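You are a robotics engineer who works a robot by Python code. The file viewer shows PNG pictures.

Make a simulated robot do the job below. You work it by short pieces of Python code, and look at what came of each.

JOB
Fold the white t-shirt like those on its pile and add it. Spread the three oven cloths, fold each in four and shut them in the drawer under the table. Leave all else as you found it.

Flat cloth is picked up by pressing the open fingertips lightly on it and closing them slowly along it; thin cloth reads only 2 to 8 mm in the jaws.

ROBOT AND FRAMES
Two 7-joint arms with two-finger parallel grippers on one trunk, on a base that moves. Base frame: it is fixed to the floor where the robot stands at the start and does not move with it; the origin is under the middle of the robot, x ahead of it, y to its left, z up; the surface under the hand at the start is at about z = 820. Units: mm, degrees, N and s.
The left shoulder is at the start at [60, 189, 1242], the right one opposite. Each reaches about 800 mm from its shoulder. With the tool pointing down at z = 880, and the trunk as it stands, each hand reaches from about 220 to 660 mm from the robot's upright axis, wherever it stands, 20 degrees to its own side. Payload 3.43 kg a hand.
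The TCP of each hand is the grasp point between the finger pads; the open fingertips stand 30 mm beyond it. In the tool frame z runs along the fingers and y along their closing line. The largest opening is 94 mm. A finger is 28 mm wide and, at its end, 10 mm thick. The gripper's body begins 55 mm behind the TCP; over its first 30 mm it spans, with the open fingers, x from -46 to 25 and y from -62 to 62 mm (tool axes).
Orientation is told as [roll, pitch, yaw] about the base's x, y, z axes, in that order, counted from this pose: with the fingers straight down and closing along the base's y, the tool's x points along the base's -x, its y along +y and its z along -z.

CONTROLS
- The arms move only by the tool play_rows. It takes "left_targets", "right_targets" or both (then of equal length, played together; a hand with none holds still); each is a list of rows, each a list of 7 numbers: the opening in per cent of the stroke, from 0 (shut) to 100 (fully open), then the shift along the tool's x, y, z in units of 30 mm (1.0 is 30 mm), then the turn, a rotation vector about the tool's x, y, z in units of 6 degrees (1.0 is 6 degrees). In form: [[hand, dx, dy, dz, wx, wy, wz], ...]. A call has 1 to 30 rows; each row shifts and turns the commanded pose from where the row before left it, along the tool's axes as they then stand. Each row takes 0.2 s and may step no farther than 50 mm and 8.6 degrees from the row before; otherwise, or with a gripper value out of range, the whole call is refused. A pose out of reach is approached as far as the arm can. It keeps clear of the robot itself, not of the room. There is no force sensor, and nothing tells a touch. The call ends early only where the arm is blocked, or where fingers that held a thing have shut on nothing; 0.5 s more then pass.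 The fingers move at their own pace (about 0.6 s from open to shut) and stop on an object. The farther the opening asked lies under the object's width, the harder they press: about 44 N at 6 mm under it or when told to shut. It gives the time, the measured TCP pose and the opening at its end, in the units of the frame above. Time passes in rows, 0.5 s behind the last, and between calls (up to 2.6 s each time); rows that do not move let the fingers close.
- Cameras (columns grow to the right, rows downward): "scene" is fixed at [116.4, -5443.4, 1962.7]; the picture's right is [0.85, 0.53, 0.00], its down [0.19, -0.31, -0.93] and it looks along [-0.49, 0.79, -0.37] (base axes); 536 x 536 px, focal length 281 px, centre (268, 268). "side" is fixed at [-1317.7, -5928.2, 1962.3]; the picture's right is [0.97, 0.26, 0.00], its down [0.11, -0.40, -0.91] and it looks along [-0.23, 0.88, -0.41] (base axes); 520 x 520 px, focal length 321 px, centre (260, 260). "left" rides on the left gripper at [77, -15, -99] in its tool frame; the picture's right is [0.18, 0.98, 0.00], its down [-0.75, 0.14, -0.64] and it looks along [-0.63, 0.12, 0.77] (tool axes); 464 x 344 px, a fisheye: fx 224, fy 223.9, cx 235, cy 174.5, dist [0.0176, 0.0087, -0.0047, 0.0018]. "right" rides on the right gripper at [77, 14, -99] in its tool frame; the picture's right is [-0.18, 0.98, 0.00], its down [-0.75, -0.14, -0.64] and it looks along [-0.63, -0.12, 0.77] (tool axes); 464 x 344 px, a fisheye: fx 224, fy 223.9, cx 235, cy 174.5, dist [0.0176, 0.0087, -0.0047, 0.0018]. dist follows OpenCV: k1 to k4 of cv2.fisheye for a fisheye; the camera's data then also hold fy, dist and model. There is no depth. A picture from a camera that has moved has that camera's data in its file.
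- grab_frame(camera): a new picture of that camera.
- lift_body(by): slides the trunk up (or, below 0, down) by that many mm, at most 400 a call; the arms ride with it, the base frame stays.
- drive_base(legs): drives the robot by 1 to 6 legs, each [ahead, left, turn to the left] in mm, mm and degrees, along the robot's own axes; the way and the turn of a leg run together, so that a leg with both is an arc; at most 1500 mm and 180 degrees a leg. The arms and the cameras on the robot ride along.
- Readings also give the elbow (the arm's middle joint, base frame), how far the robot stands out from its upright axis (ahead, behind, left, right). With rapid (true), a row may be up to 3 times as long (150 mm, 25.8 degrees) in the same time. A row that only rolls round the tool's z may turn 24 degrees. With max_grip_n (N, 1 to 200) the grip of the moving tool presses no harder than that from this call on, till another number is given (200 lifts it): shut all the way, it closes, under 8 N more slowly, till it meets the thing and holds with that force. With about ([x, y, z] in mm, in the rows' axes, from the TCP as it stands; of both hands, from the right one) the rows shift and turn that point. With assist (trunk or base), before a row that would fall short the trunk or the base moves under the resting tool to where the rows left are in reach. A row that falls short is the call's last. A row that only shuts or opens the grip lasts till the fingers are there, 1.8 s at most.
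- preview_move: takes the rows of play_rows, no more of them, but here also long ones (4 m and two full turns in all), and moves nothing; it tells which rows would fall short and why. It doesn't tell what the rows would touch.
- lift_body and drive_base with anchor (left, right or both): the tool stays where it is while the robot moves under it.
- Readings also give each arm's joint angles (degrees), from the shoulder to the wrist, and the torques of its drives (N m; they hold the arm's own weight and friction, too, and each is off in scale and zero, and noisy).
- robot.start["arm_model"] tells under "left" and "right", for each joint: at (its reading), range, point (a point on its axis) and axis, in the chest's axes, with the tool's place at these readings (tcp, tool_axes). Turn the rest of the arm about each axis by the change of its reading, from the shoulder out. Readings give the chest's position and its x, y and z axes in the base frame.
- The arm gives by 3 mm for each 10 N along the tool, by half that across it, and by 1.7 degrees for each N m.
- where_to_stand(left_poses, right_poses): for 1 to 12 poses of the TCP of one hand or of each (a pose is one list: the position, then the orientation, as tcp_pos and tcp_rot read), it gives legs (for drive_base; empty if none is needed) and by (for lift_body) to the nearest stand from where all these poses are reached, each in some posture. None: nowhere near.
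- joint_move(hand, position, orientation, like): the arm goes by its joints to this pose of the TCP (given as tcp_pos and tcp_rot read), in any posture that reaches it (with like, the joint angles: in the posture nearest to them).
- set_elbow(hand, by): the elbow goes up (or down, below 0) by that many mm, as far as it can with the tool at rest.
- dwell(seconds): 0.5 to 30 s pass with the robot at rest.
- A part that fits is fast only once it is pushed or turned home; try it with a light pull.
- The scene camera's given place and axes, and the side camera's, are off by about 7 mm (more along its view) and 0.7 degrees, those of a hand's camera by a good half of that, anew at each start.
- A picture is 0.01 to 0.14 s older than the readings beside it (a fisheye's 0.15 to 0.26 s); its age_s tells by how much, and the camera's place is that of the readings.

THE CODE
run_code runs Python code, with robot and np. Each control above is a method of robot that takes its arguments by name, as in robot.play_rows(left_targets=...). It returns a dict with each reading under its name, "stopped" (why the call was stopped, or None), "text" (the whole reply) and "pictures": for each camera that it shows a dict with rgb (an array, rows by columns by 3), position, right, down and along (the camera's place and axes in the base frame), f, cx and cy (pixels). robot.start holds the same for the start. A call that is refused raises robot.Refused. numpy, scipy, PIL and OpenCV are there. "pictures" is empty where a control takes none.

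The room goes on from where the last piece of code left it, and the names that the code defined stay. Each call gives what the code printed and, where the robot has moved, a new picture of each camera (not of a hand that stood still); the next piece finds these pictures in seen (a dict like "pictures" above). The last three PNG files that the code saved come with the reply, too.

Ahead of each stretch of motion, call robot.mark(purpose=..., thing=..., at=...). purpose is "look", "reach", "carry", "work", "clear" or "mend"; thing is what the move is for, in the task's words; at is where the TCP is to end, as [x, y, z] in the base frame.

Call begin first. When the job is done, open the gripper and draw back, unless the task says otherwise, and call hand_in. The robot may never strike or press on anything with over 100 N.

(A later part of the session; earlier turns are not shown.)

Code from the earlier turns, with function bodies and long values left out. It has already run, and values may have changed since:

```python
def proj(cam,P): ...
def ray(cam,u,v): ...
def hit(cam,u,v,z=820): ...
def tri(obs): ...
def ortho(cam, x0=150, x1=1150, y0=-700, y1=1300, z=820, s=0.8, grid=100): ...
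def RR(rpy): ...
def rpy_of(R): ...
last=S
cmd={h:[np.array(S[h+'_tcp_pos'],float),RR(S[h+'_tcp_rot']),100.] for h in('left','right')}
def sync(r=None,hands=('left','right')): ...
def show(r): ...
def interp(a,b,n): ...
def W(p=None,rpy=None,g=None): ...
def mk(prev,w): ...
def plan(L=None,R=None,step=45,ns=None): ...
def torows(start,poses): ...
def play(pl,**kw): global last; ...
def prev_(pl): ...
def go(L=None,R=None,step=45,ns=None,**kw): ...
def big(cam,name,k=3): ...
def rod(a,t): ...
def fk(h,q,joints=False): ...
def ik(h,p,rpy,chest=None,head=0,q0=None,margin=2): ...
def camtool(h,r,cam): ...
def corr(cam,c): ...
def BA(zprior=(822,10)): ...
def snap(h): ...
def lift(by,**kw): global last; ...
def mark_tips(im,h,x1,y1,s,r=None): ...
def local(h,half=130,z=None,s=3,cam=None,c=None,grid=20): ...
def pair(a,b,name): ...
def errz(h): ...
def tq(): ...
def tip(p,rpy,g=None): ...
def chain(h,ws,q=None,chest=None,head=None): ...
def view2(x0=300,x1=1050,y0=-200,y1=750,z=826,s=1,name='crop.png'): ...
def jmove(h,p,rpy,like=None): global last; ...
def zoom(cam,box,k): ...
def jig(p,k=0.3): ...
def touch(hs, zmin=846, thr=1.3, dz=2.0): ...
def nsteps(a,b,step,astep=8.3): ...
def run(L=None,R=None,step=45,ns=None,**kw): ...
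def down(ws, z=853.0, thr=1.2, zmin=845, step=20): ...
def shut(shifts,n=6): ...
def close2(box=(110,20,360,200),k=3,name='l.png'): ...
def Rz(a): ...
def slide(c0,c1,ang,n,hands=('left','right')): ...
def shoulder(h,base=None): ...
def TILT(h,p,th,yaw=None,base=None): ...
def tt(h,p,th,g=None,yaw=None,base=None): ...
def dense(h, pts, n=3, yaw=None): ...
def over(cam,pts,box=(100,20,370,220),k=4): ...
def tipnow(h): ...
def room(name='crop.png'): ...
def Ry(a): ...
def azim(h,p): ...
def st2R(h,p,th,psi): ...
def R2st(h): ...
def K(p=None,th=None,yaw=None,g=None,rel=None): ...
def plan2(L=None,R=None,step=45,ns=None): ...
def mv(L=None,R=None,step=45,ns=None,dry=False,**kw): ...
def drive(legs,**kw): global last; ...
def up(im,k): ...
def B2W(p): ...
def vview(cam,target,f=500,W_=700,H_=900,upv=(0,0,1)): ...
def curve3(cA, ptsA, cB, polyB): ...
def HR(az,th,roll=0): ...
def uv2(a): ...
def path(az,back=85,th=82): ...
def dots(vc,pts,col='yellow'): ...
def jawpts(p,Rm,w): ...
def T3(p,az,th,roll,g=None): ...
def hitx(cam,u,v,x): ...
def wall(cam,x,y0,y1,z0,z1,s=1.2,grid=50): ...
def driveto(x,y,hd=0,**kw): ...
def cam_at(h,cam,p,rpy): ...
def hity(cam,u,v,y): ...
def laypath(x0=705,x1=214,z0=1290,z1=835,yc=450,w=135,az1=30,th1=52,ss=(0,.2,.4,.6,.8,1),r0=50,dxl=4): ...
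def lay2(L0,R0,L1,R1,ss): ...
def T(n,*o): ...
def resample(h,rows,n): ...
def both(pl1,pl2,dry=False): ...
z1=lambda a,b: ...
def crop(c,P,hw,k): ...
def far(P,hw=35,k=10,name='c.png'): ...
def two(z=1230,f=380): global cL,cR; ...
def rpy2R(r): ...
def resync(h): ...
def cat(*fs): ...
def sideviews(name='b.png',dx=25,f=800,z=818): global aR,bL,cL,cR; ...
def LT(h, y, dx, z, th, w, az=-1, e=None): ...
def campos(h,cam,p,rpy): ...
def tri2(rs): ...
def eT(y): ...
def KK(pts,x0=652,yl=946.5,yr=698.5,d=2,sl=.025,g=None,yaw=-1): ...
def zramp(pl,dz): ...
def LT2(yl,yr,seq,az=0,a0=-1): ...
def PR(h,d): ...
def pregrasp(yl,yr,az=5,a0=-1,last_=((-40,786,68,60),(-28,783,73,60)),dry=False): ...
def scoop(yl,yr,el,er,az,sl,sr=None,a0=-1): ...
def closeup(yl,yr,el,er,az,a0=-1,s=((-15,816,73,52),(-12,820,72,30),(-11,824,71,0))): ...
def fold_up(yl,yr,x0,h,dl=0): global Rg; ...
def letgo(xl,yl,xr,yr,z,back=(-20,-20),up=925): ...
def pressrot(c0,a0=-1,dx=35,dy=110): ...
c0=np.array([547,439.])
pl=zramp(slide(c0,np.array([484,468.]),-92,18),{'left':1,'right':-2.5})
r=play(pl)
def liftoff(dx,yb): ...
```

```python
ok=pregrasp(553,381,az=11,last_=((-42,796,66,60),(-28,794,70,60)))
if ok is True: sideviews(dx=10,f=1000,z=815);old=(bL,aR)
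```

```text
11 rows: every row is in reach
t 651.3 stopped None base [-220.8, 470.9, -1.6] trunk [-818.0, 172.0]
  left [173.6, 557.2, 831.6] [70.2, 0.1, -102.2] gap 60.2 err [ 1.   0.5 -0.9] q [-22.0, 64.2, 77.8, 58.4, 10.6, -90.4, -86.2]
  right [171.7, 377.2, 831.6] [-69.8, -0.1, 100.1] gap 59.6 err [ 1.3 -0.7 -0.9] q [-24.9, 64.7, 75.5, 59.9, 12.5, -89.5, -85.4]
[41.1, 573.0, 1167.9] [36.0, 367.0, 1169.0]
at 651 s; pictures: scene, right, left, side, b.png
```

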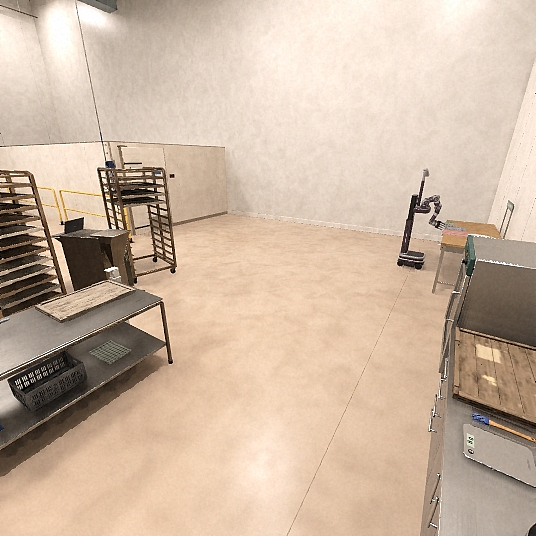

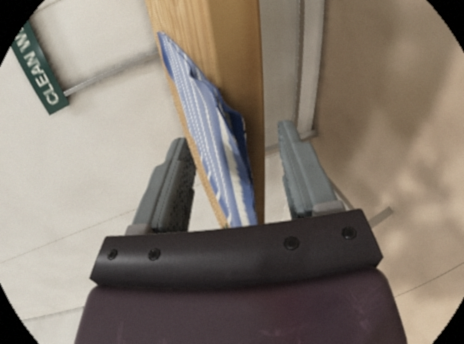

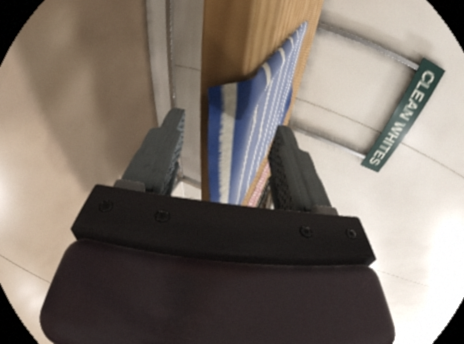

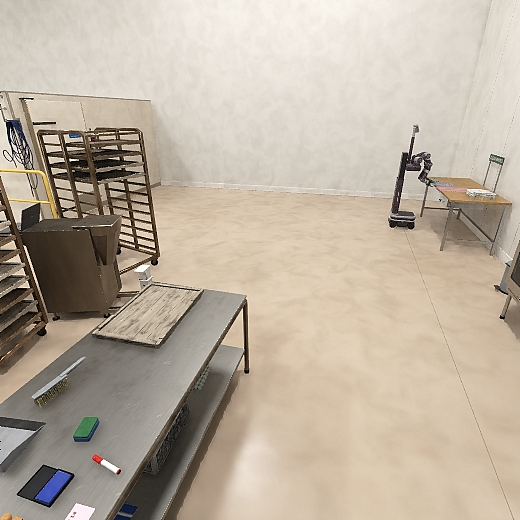

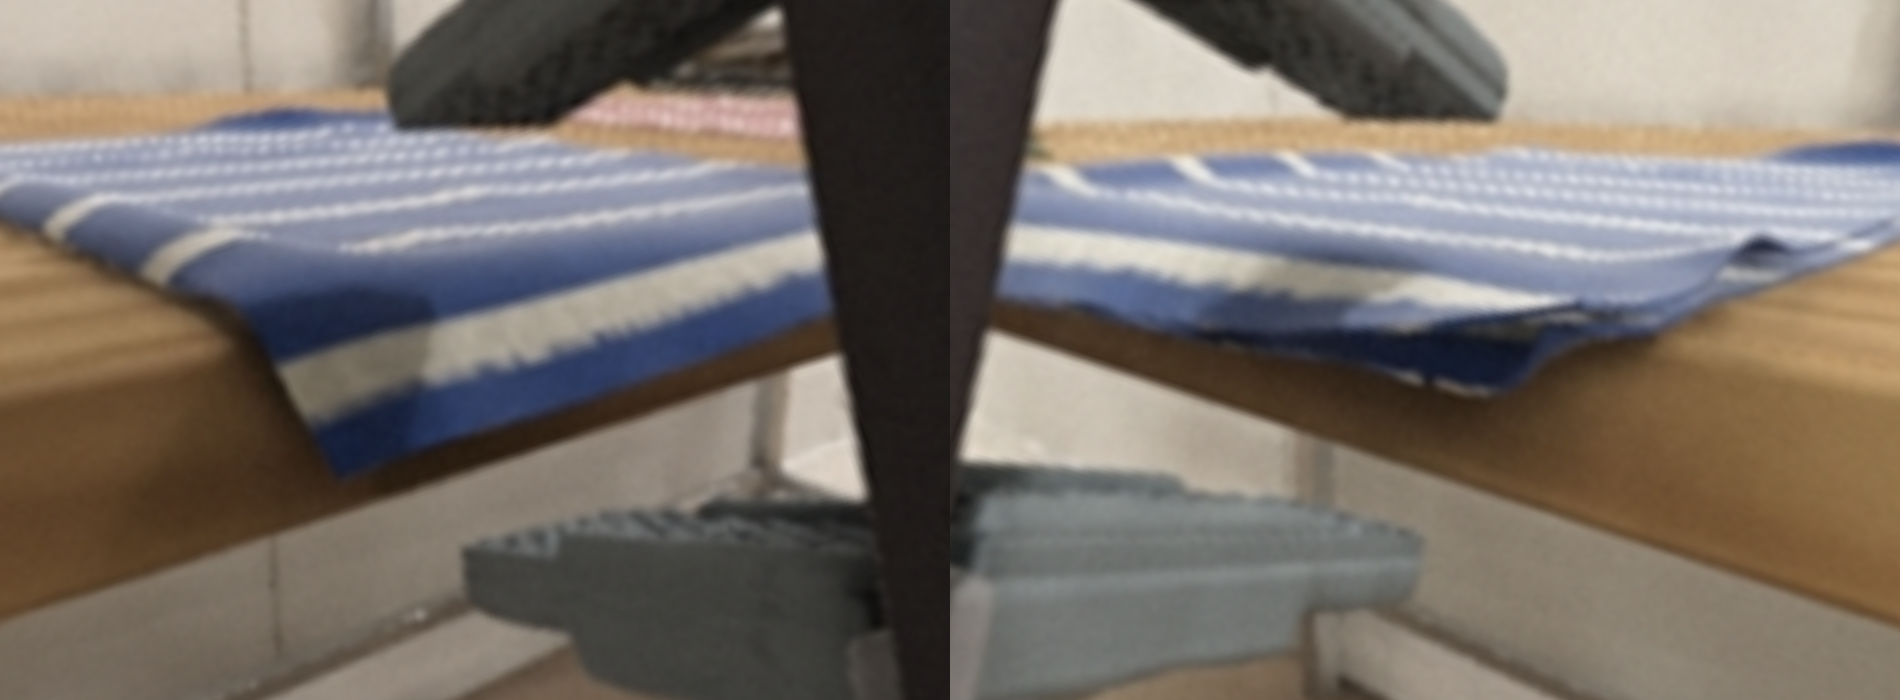

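```python
print('L under',[np.round(hit(bL,*p,790),1) for p in[(10,612),(400,482),(800,352)]],'R',[np.round(hit(aR,*p,790),1) for p in[(100,345),(500,478),(930,620)]])
print(hity(bL,338,478,587),hity(aR,545,397,356))
scoop(553,382,215,213,11,[(-16,793),(-6,793),(-6,799),(-8,805),(-9,811)],[(-16,797),(-6,799),(-6,804),(-6,809),(-7,813)])
```

```text
L under [array([220.7, 621.1, 790. ]), array([223. , 556.8, 790. ]), array([225.9, 428.2, 790. ])] R [array([228.4, 536.8, 790. ]), array([218.4, 385.8, 790. ]), array([213.8, 313.2, 790. ])]
[194.89994651 587.         807.47884036] [190.73915272 356.         815.81726752]
5 rows: every row is in reach
t 652.7 stopped None base [-220.8, 470.9, -1.6] trunk [-818.0, 172.0]
  left [187.8, 557.1, 848.4] [72.8, 0.0, -102.3] gap 60.2 err [ 1.3 -0.  -0.1] q [-20.1, 61.8, 77.9, 59.2, 8.9, -91.6, -87.0]
  right [186.9, 378.3, 849.3] [-73.0, 0.0, 100.1] gap 59.6 err [ 0.5 -0.2 -1.2] q [-23.5, 62.5, 75.5, 60.4, 11.4, -91.0, -86.3]
at 653 s; pictures: scene, right, left, side, b.png
```

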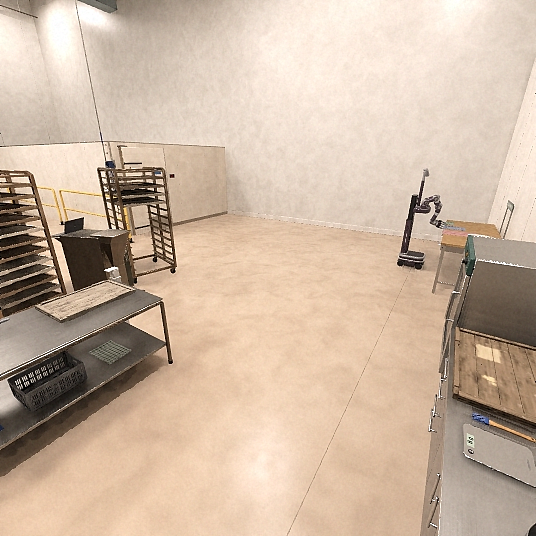

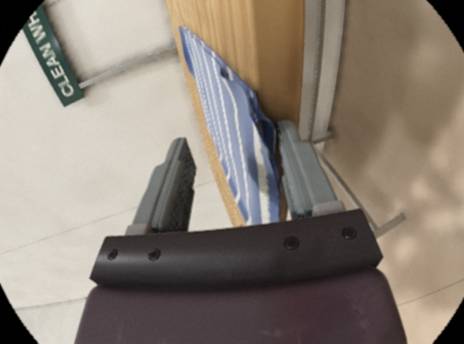

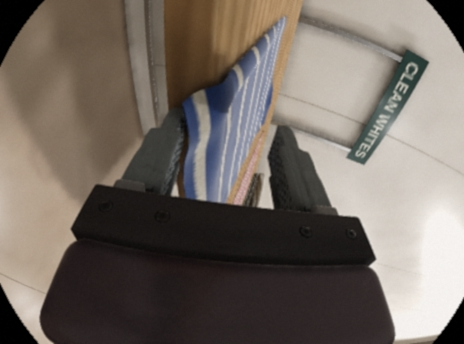

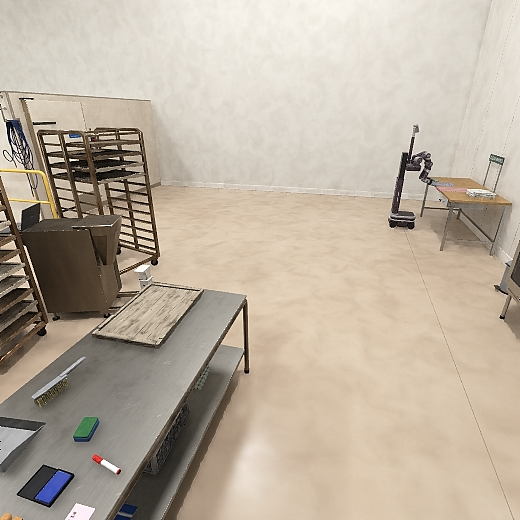

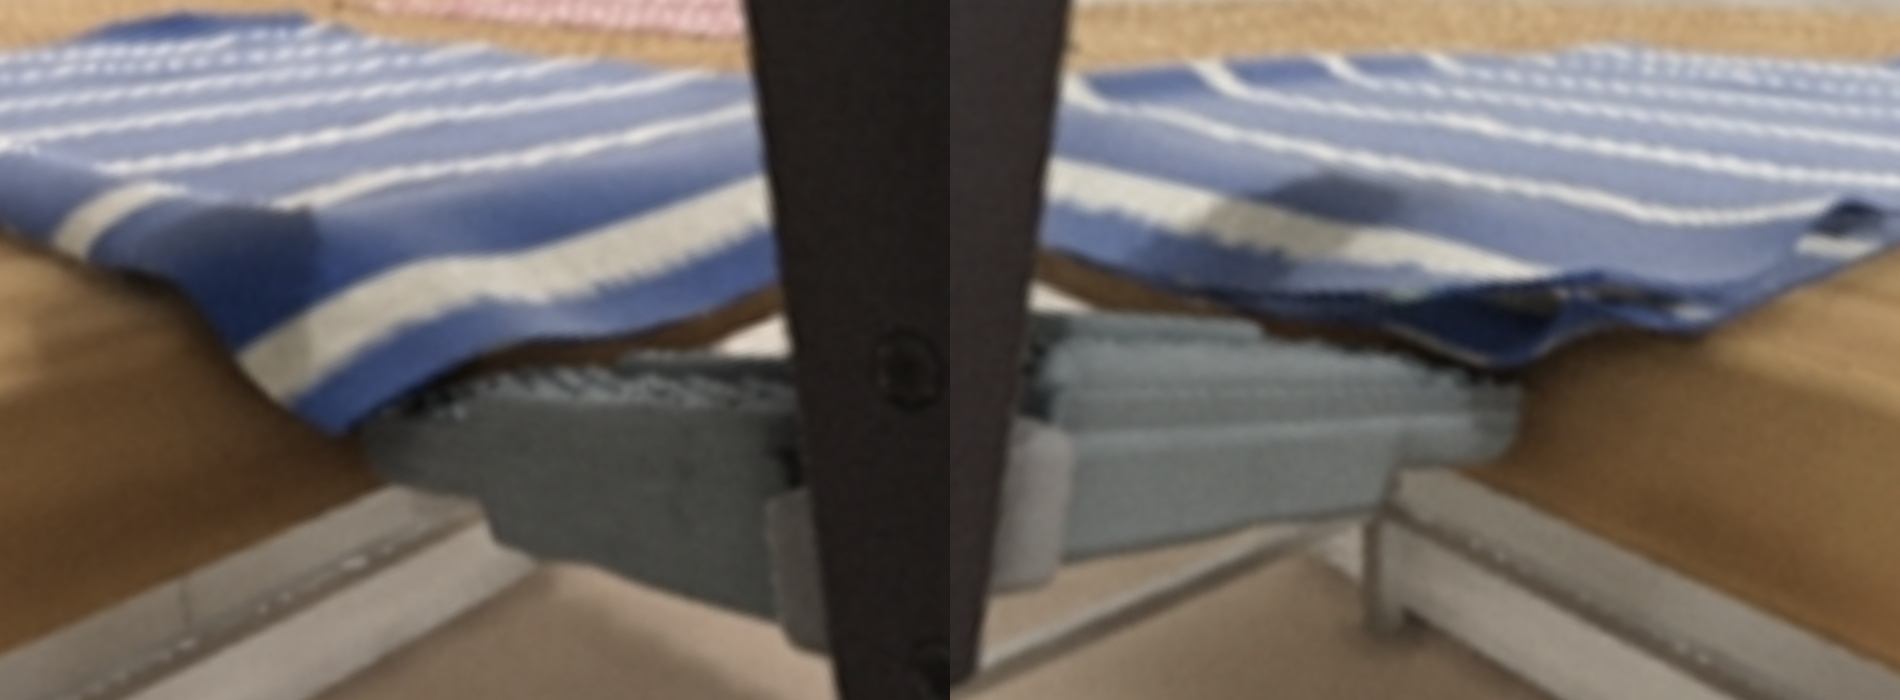

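```python
closeup(553,382,215,213,11,s=((-8,817,73,52),(-7,822,72,30),(-7,826,71,0)))
```

```text
6 rows: every row is in reach
t 654.4 stopped None base [-220.8, 470.9, -1.6] trunk [-818.0, 172.0]
  left [181.8, 558.9, 836.5] [71.3, -0.1, -102.3] gap 2.8 err [1.5 0.  0.7] q [-20.1, 63.9, 77.4, 58.1, 8.8, -90.6, -86.8]
  right [179.5, 376.6, 835.3] [-71.1, -0.1, 100.1] gap 2.8 err [ 1.4 -0.5 -0.5] q [-23.7, 64.8, 75.0, 59.2, 11.4, -89.8, -86.0]
[208. 553. 826.] [206. 382. 826.]
at 654 s; pictures: scene, right, left, side, b.png
```

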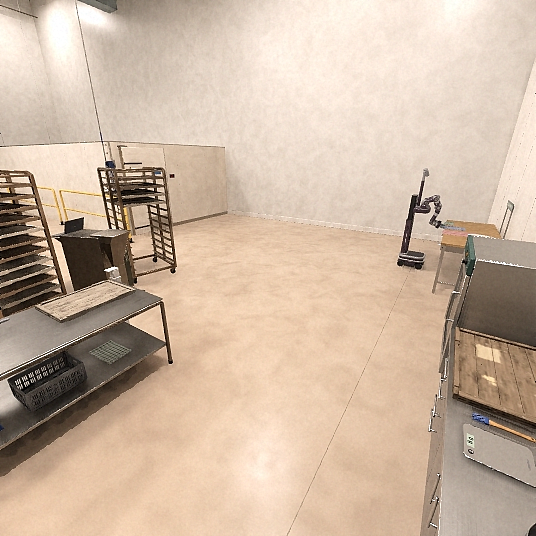

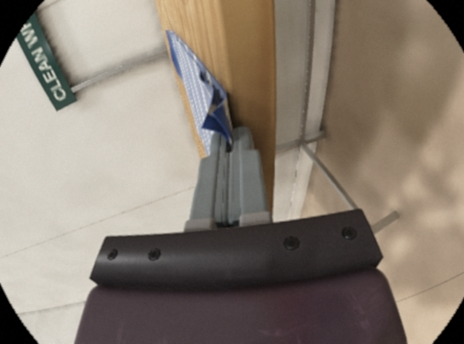

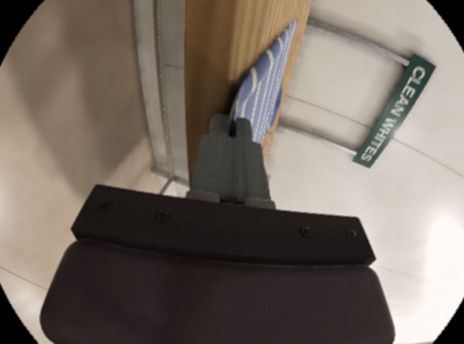

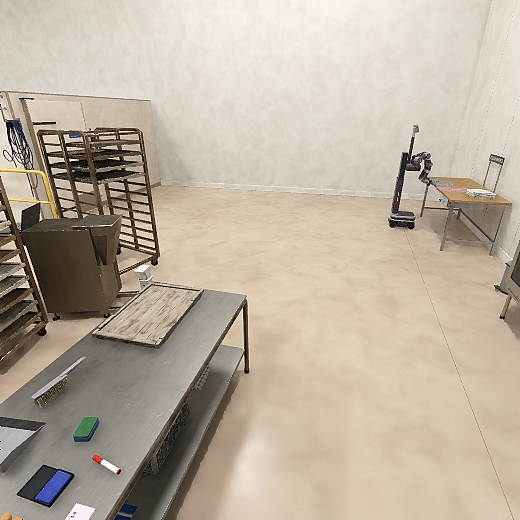

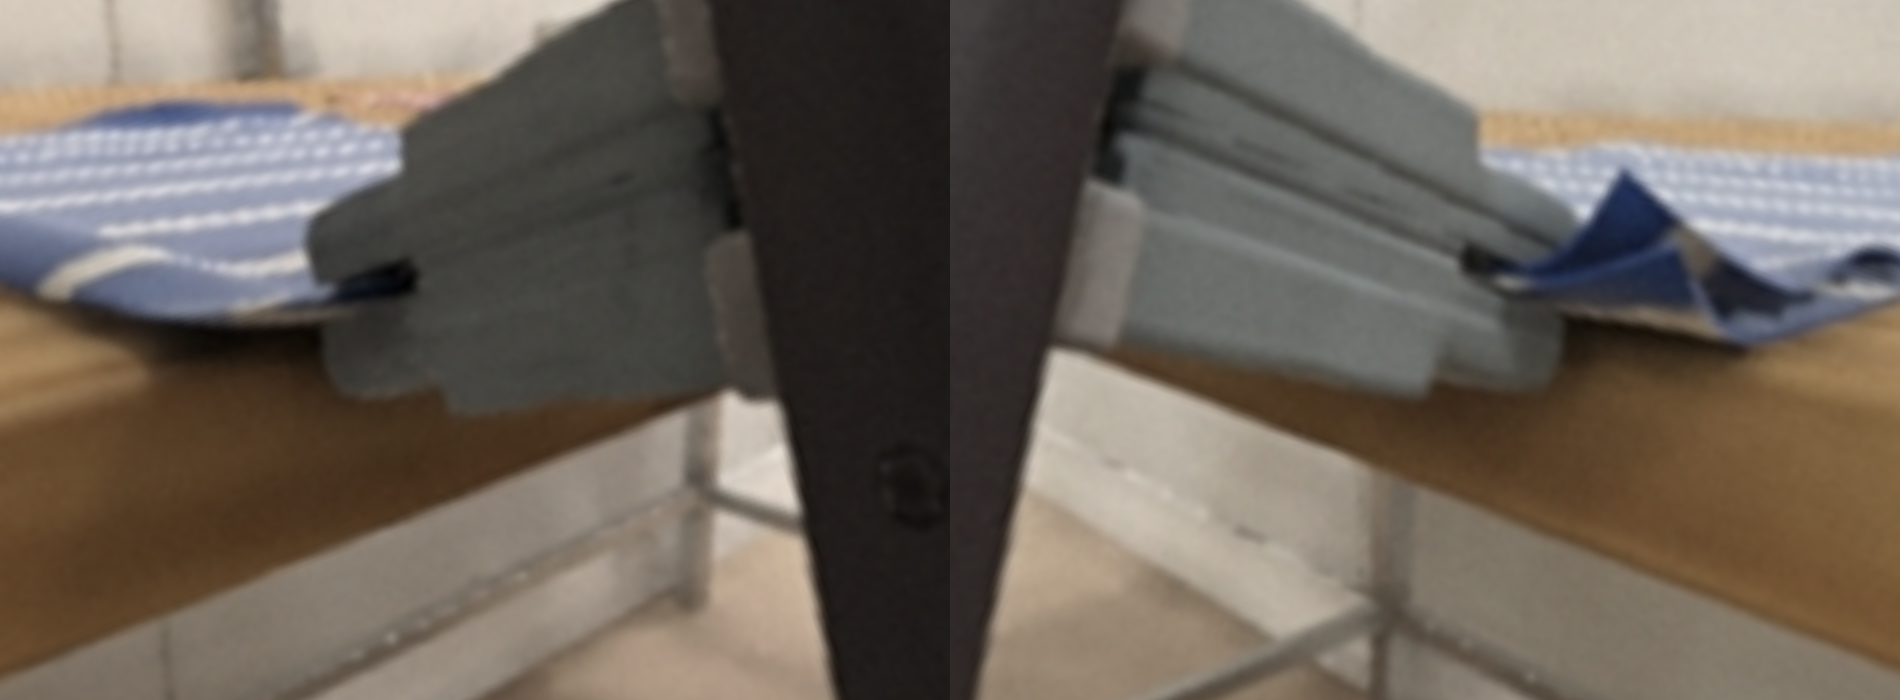

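```python
robot.mark(purpose='work',thing='blue oven cloth',at=[498,467,868])
fold_up(553,382,280,106)
driveto(-92,471,-1.4)
print(tipnow('left'),tipnow('right'))
run(L=[tip((447,553,892),PR('left',70)),tip((474,553,860),PR('left',71))],R=[tip((448,383,892),PR('right',70)),tip((476,383,860),PR('right',71))],step=28)
cL,cR=view2(300,580,298,638,826,2.8,'a.png')
sideviews(dx=0,f=700,z=835)
```

```text
10 rows: every row is in reach
t 656.9 stopped None base [-220.8, 470.9, -1.6] trunk [-818.0, 172.0]
  left [279.7, 553.3, 958.2] [3.8, -0.8, -91.1] gap 2.8 err [ 1.7 -0.2 -0.7] q [-12.2, 38.4, 36.1, 74.6, -0.2, 26.9, -77.2]
  right [279.6, 381.1, 958.0] [-3.6, -0.8, 89.1] gap 2.8 err [ 1.6 -0.4 -0.9] q [-14.4, 40.6, 33.8, 73.5, -0.3, 28.2, -75.9]
t 658.9 stopped None base [-88.8, 473.5, -1.7] trunk [-814.0, 176.0]
  left [412.0, 553.3, 957.1] [3.8, -0.8, -91.1] gap 2.8 err [0. 0. 0.] q [-12.2, 37.0, 38.4, 72.8, -0.1, 27.7, -77.3]
  right [412.1, 381.4, 956.9] [-3.6, -0.8, 89.1] gap 2.8 err [0. 0. 0.] q [-14.4, 41.3, 31.6, 75.2, -0.4, 28.0, -75.8]
[413.97982714 552.84396382 927.1688738 ] [413.99004947 381.78839918 926.96211666]
4 rows: every row is in reach
t 660.8 stopped None base [-88.9, 473.5, -1.7] trunk [-814.0, 176.0]
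  left [473.7, 558.7, 890.1] [0.5, -10.3, -94.7] gap 2.8 err [-0.6  0.3  0.6] q [-5.7, 62.6, 27.9, 49.7, 16.1, 39.8, -99.9]
  right [476.4, 377.3, 890.6] [-0.7, -10.3, 92.8] gap 2.8 err [ 0.3 -0.3  1.1] q [-8.3, 66.7, 21.5, 50.7, 15.7, 40.6, -97.9]
at 661 s; pictures: scene, right, left, side, a.png, b.png
```

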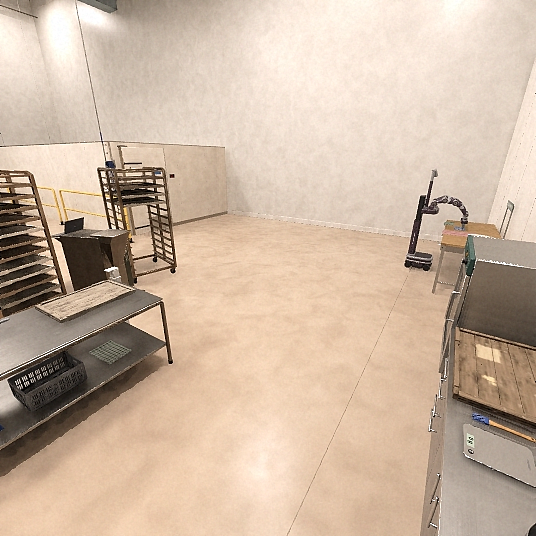

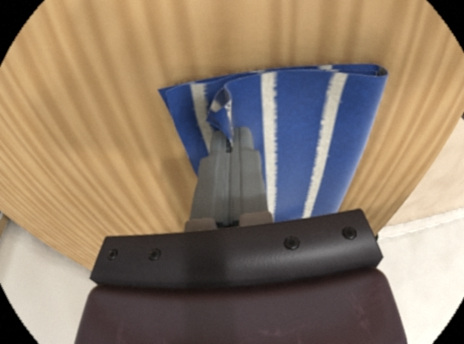

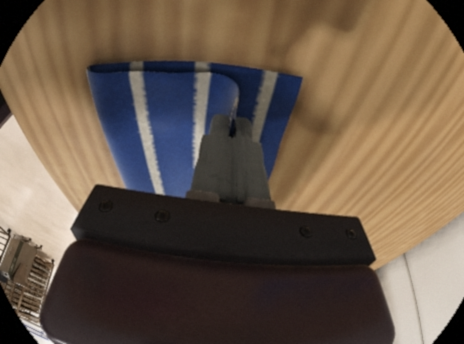

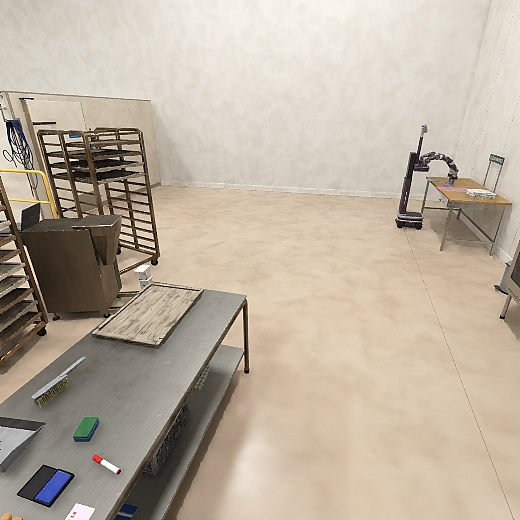

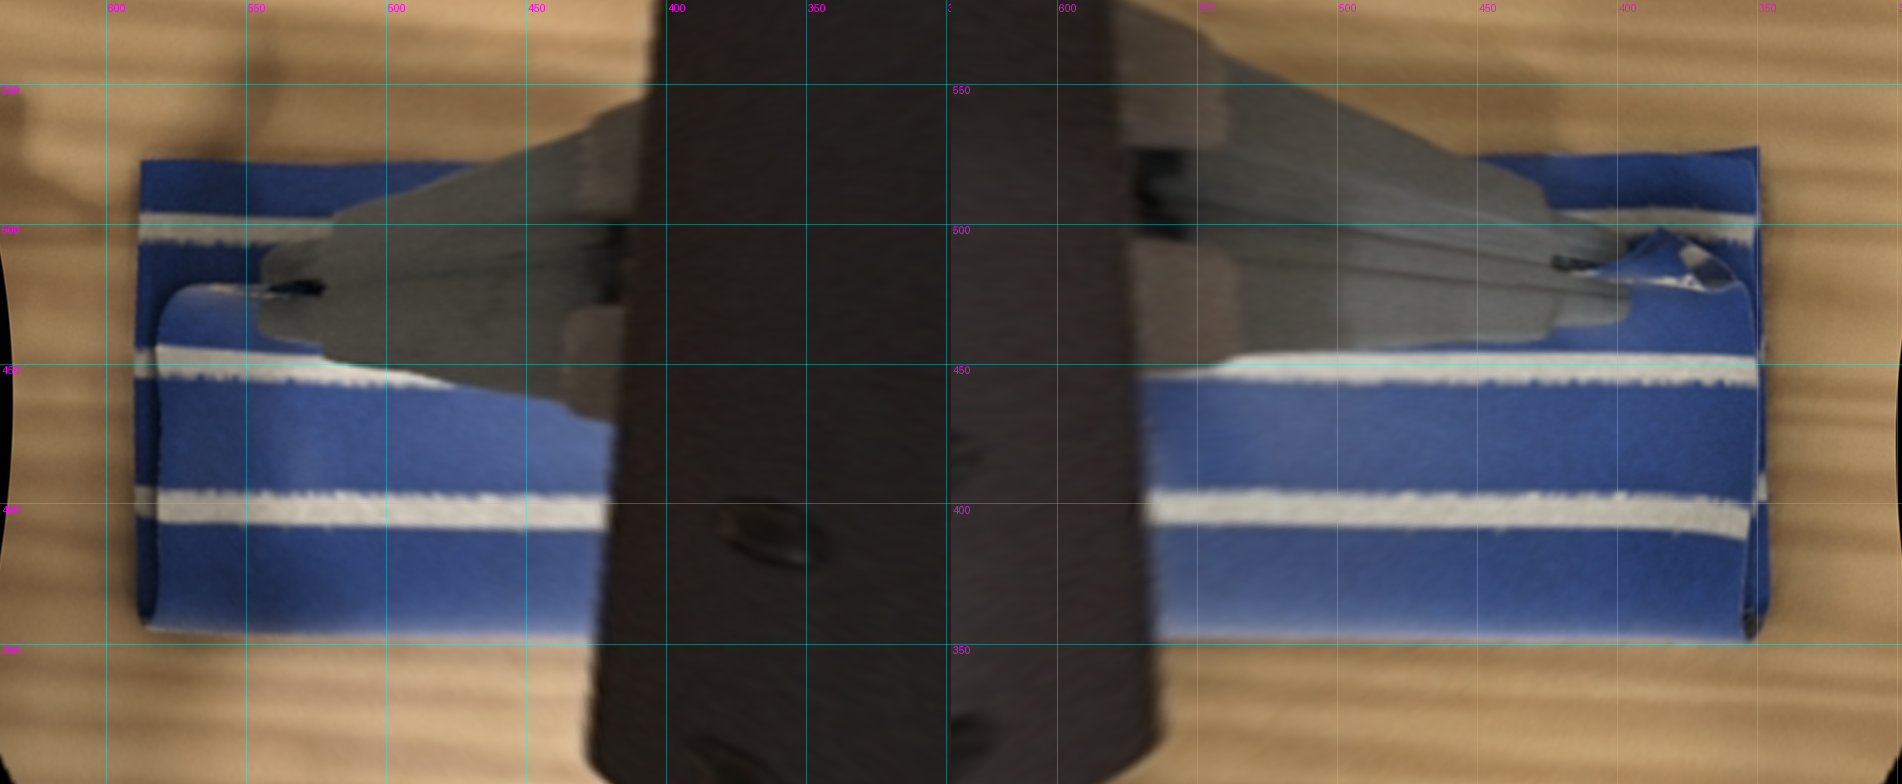

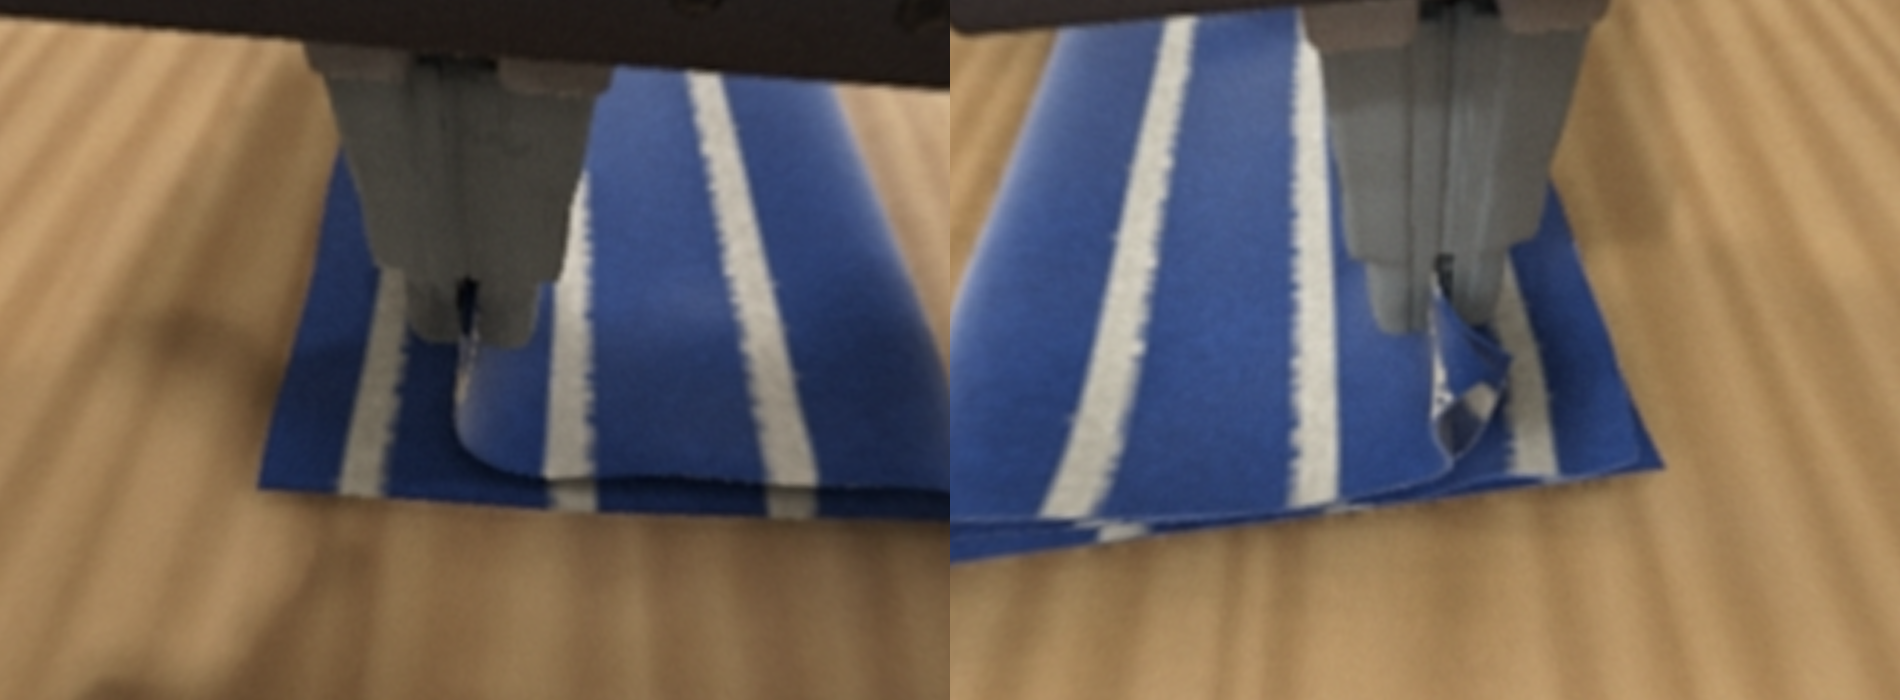

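```python
run(L=[tip((491,555,848),PR('left',70)),tip((502,555.5,840),PR('left',69))],R=[tip((493,384,848),PR('right',70)),tip((505,384.5,840),PR('right',69))],step=18)
robot.mark(purpose='clear',thing='blue oven cloth',at=[470,468,925])
letgo(502,555.5,505,384.5,841,back=(-35,-38),up=895)
cL,cR=view2(300,580,298,638,829,2.8,'a.png')
```

```text
3 rows: every row is in reach
t 662.6 stopped None base [-88.9, 473.5, -1.7] trunk [-814.0, 176.0]
  left [500.8, 561.2, 870.3] [2.5, -10.1, -95.0] gap 2.8 err [-0.4  0.3  0.8] q [-5.2, 72.0, 22.6, 41.3, 15.1, 42.1, -99.2]
  right [504.2, 378.4, 872.3] [-2.4, -10.2, 93.1] gap 2.8 err [ 0.2 -0.7  2.8] q [-8.1, 76.9, 15.5, 41.1, 14.4, 44.2, -96.4]
7 rows: every row is in reach
t 665.1 stopped None base [-88.9, 473.5, -1.7] trunk [-814.0, 176.0]
  left [466.2, 555.7, 926.1] [0.2, 0.2, -91.0] gap 29.7 err [-0.8  0.2  1.1] q [-10.5, 55.8, 28.1, 55.1, -0.4, 40.7, -78.7]
  right [465.6, 384.5, 926.5] [-0.4, 0.2, 89.0] gap 29.7 err [-1.4  0.   1.5] q [-13.4, 59.6, 22.1, 56.4, -0.5, 41.4, -76.7]
at 665 s; pictures: scene, right, left, side, a.png
```

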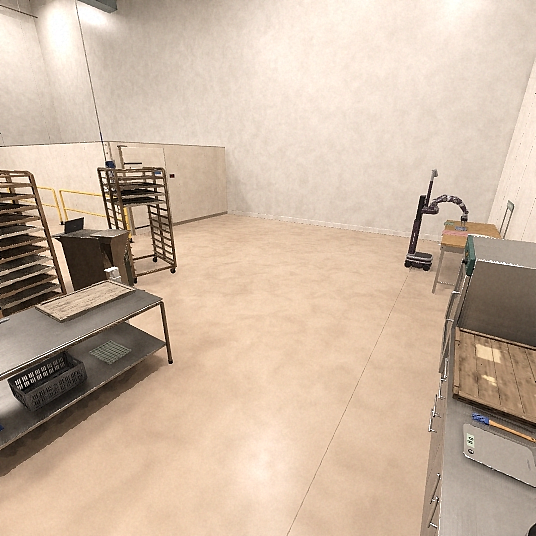

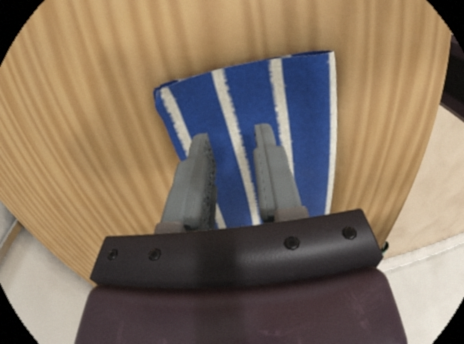

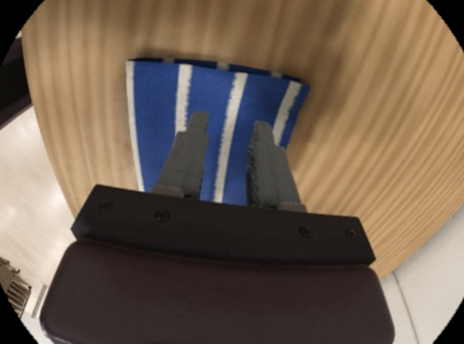

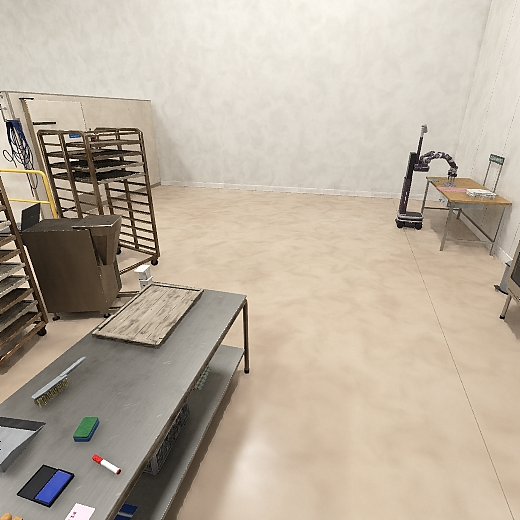

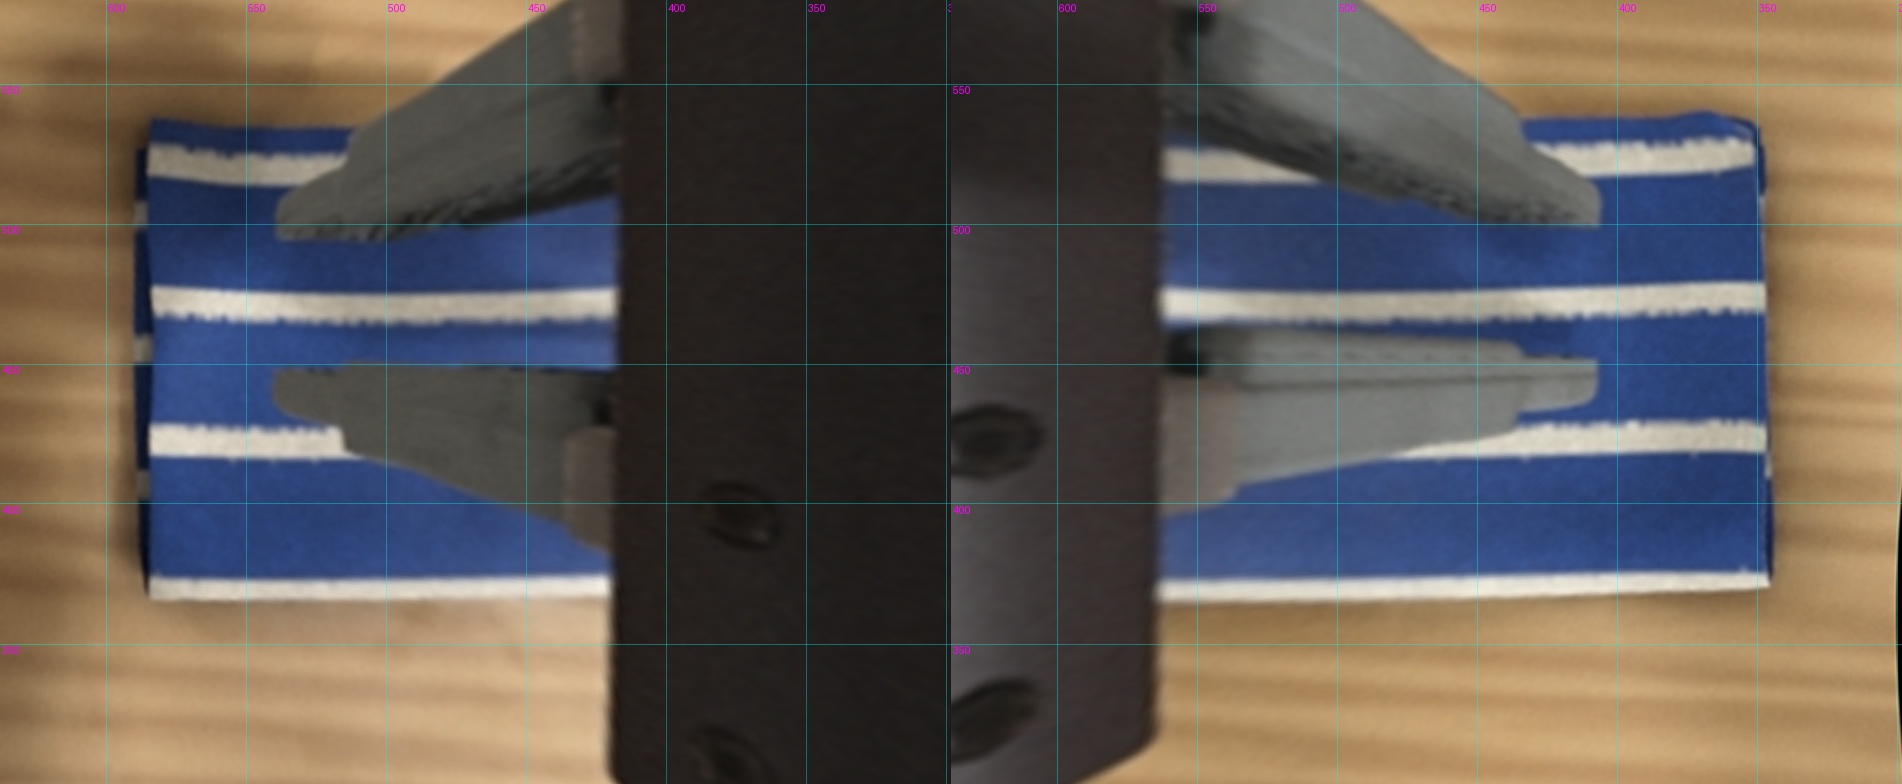

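```python
robot.mark(purpose='carry',thing='blue oven cloth',at=[278,467,857])
def toedge(c0,c1,ang,off=14):
    pL=c0+[off,75];pR=c0+[off,-75]
    run(L=[W([*pL,866],[0,0,-91],62),W([*pL,853.5])],R=[W([*pR,868],[0,0,89],62),W([*pR,855.7])],step=[25,7])
    assert 1.5<errz('left')<7 and 1.5<errz('right')<7
    pl=zramp(slide(c0,c1,ang,10),{'left':-2,'right':-2});r=prev_(pl);assert 'every row' in r['text'];r=play(pl);assert not r['stopped']
toedge(np.array([452,467.]),np.array([263,470.]),-1.5)
cL,cR=view2(140,400,298,638,827,2.8,'b.png')
tl,tr=tipnow('left'),tipnow('right')
robot.mark(purpose='reach',thing='red oven cloth',at=[175,52,835])
mv(L=[K((tl[0]+5,tl[1],852),0,-92,62),K((335,570,925),2,-91,64),K((395,592,985),5,-91,64)],R=[K((tr[0]+5,tr[1],852),0,88,62),K((332,368,925),2,89,64),K((392,342,985),5,89,64)],step=[30,45,45])
driveto(-222,45,-1)
cL,cR=view2(120,720,-180,290,823,1.7,'a.png')
```

```text
5 rows: every row is in reach
t 666.6 stopped None base [-89.0, 473.5, -1.7] trunk [-814.0, 176.0]
  left [465.0, 542.0, 857.3] [0.4, -0.1, -91.0] gap 58.6 err [-1.   0.   3.8] q [-11.9, 68.7, 25.8, 46.9, 0.0, 38.1, -77.7]
  right [463.9, 392.1, 859.2] [-0.3, 0.3, 89.0] gap 58.7 err [-2.1  0.1  3.5] q [-14.3, 71.8, 20.3, 48.3, -0.6, 39.2, -75.7]
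10 rows: every row is in reach
t 669.0 stopped None base [-88.9, 473.5, -1.7] trunk [-814.0, 176.0]
  left [280.2, 544.2, 855.7] [0.7, -0.1, -92.4] gap 58.0 err [ 1.2 -0.4  4.2] q [-19.2, 39.1, 52.4, 82.5, -1.3, 5.3, -70.4]
  right [274.4, 394.8, 857.0] [-0.7, 0.0, 87.4] gap 58.7 err [-0.6  0.1  3.3] q [-22.1, 41.7, 47.4, 85.6, -4.0, 4.7, -62.7]
7 rows: every row is in reach
t 671.5 stopped None base [-88.9, 473.5, -1.7] trunk [-814.0, 176.0]
  left [390.8, 592.7, 1015.5] [5.1, -0.8, -91.1] gap 61.0 err [-1.6  0.3  0.6] q [-7.5, 24.2, 38.6, 84.2, 0.2, 27.8, -82.3]
  right [388.2, 341.8, 1015.2] [-5.0, -0.6, 88.9] gap 58.7 err [-1.2  0.2  0.3] q [-9.9, 28.0, 33.0, 86.3, -0.6, 27.7, -79.9]
t 674.7 stopped None base [-219.4, 31.2, -1.4] trunk [-814.0, 176.0]
  left [256.9, 155.5, 1015.3] [5.1, -0.8, -91.0] gap 61.0 err [0. 0. 0.] q [-7.6, 24.3, 38.6, 84.1, 0.1, 27.8, -82.1]
  right [254.0, -94.9, 1015.5] [-5.0, -0.6, 89.0] gap 58.7 err [0. 0. 0.] q [-9.9, 27.8, 33.1, 86.4, -0.6, 27.5, -79.9]
at 675 s; pictures: scene, right, left, side, b.png, a.png
```

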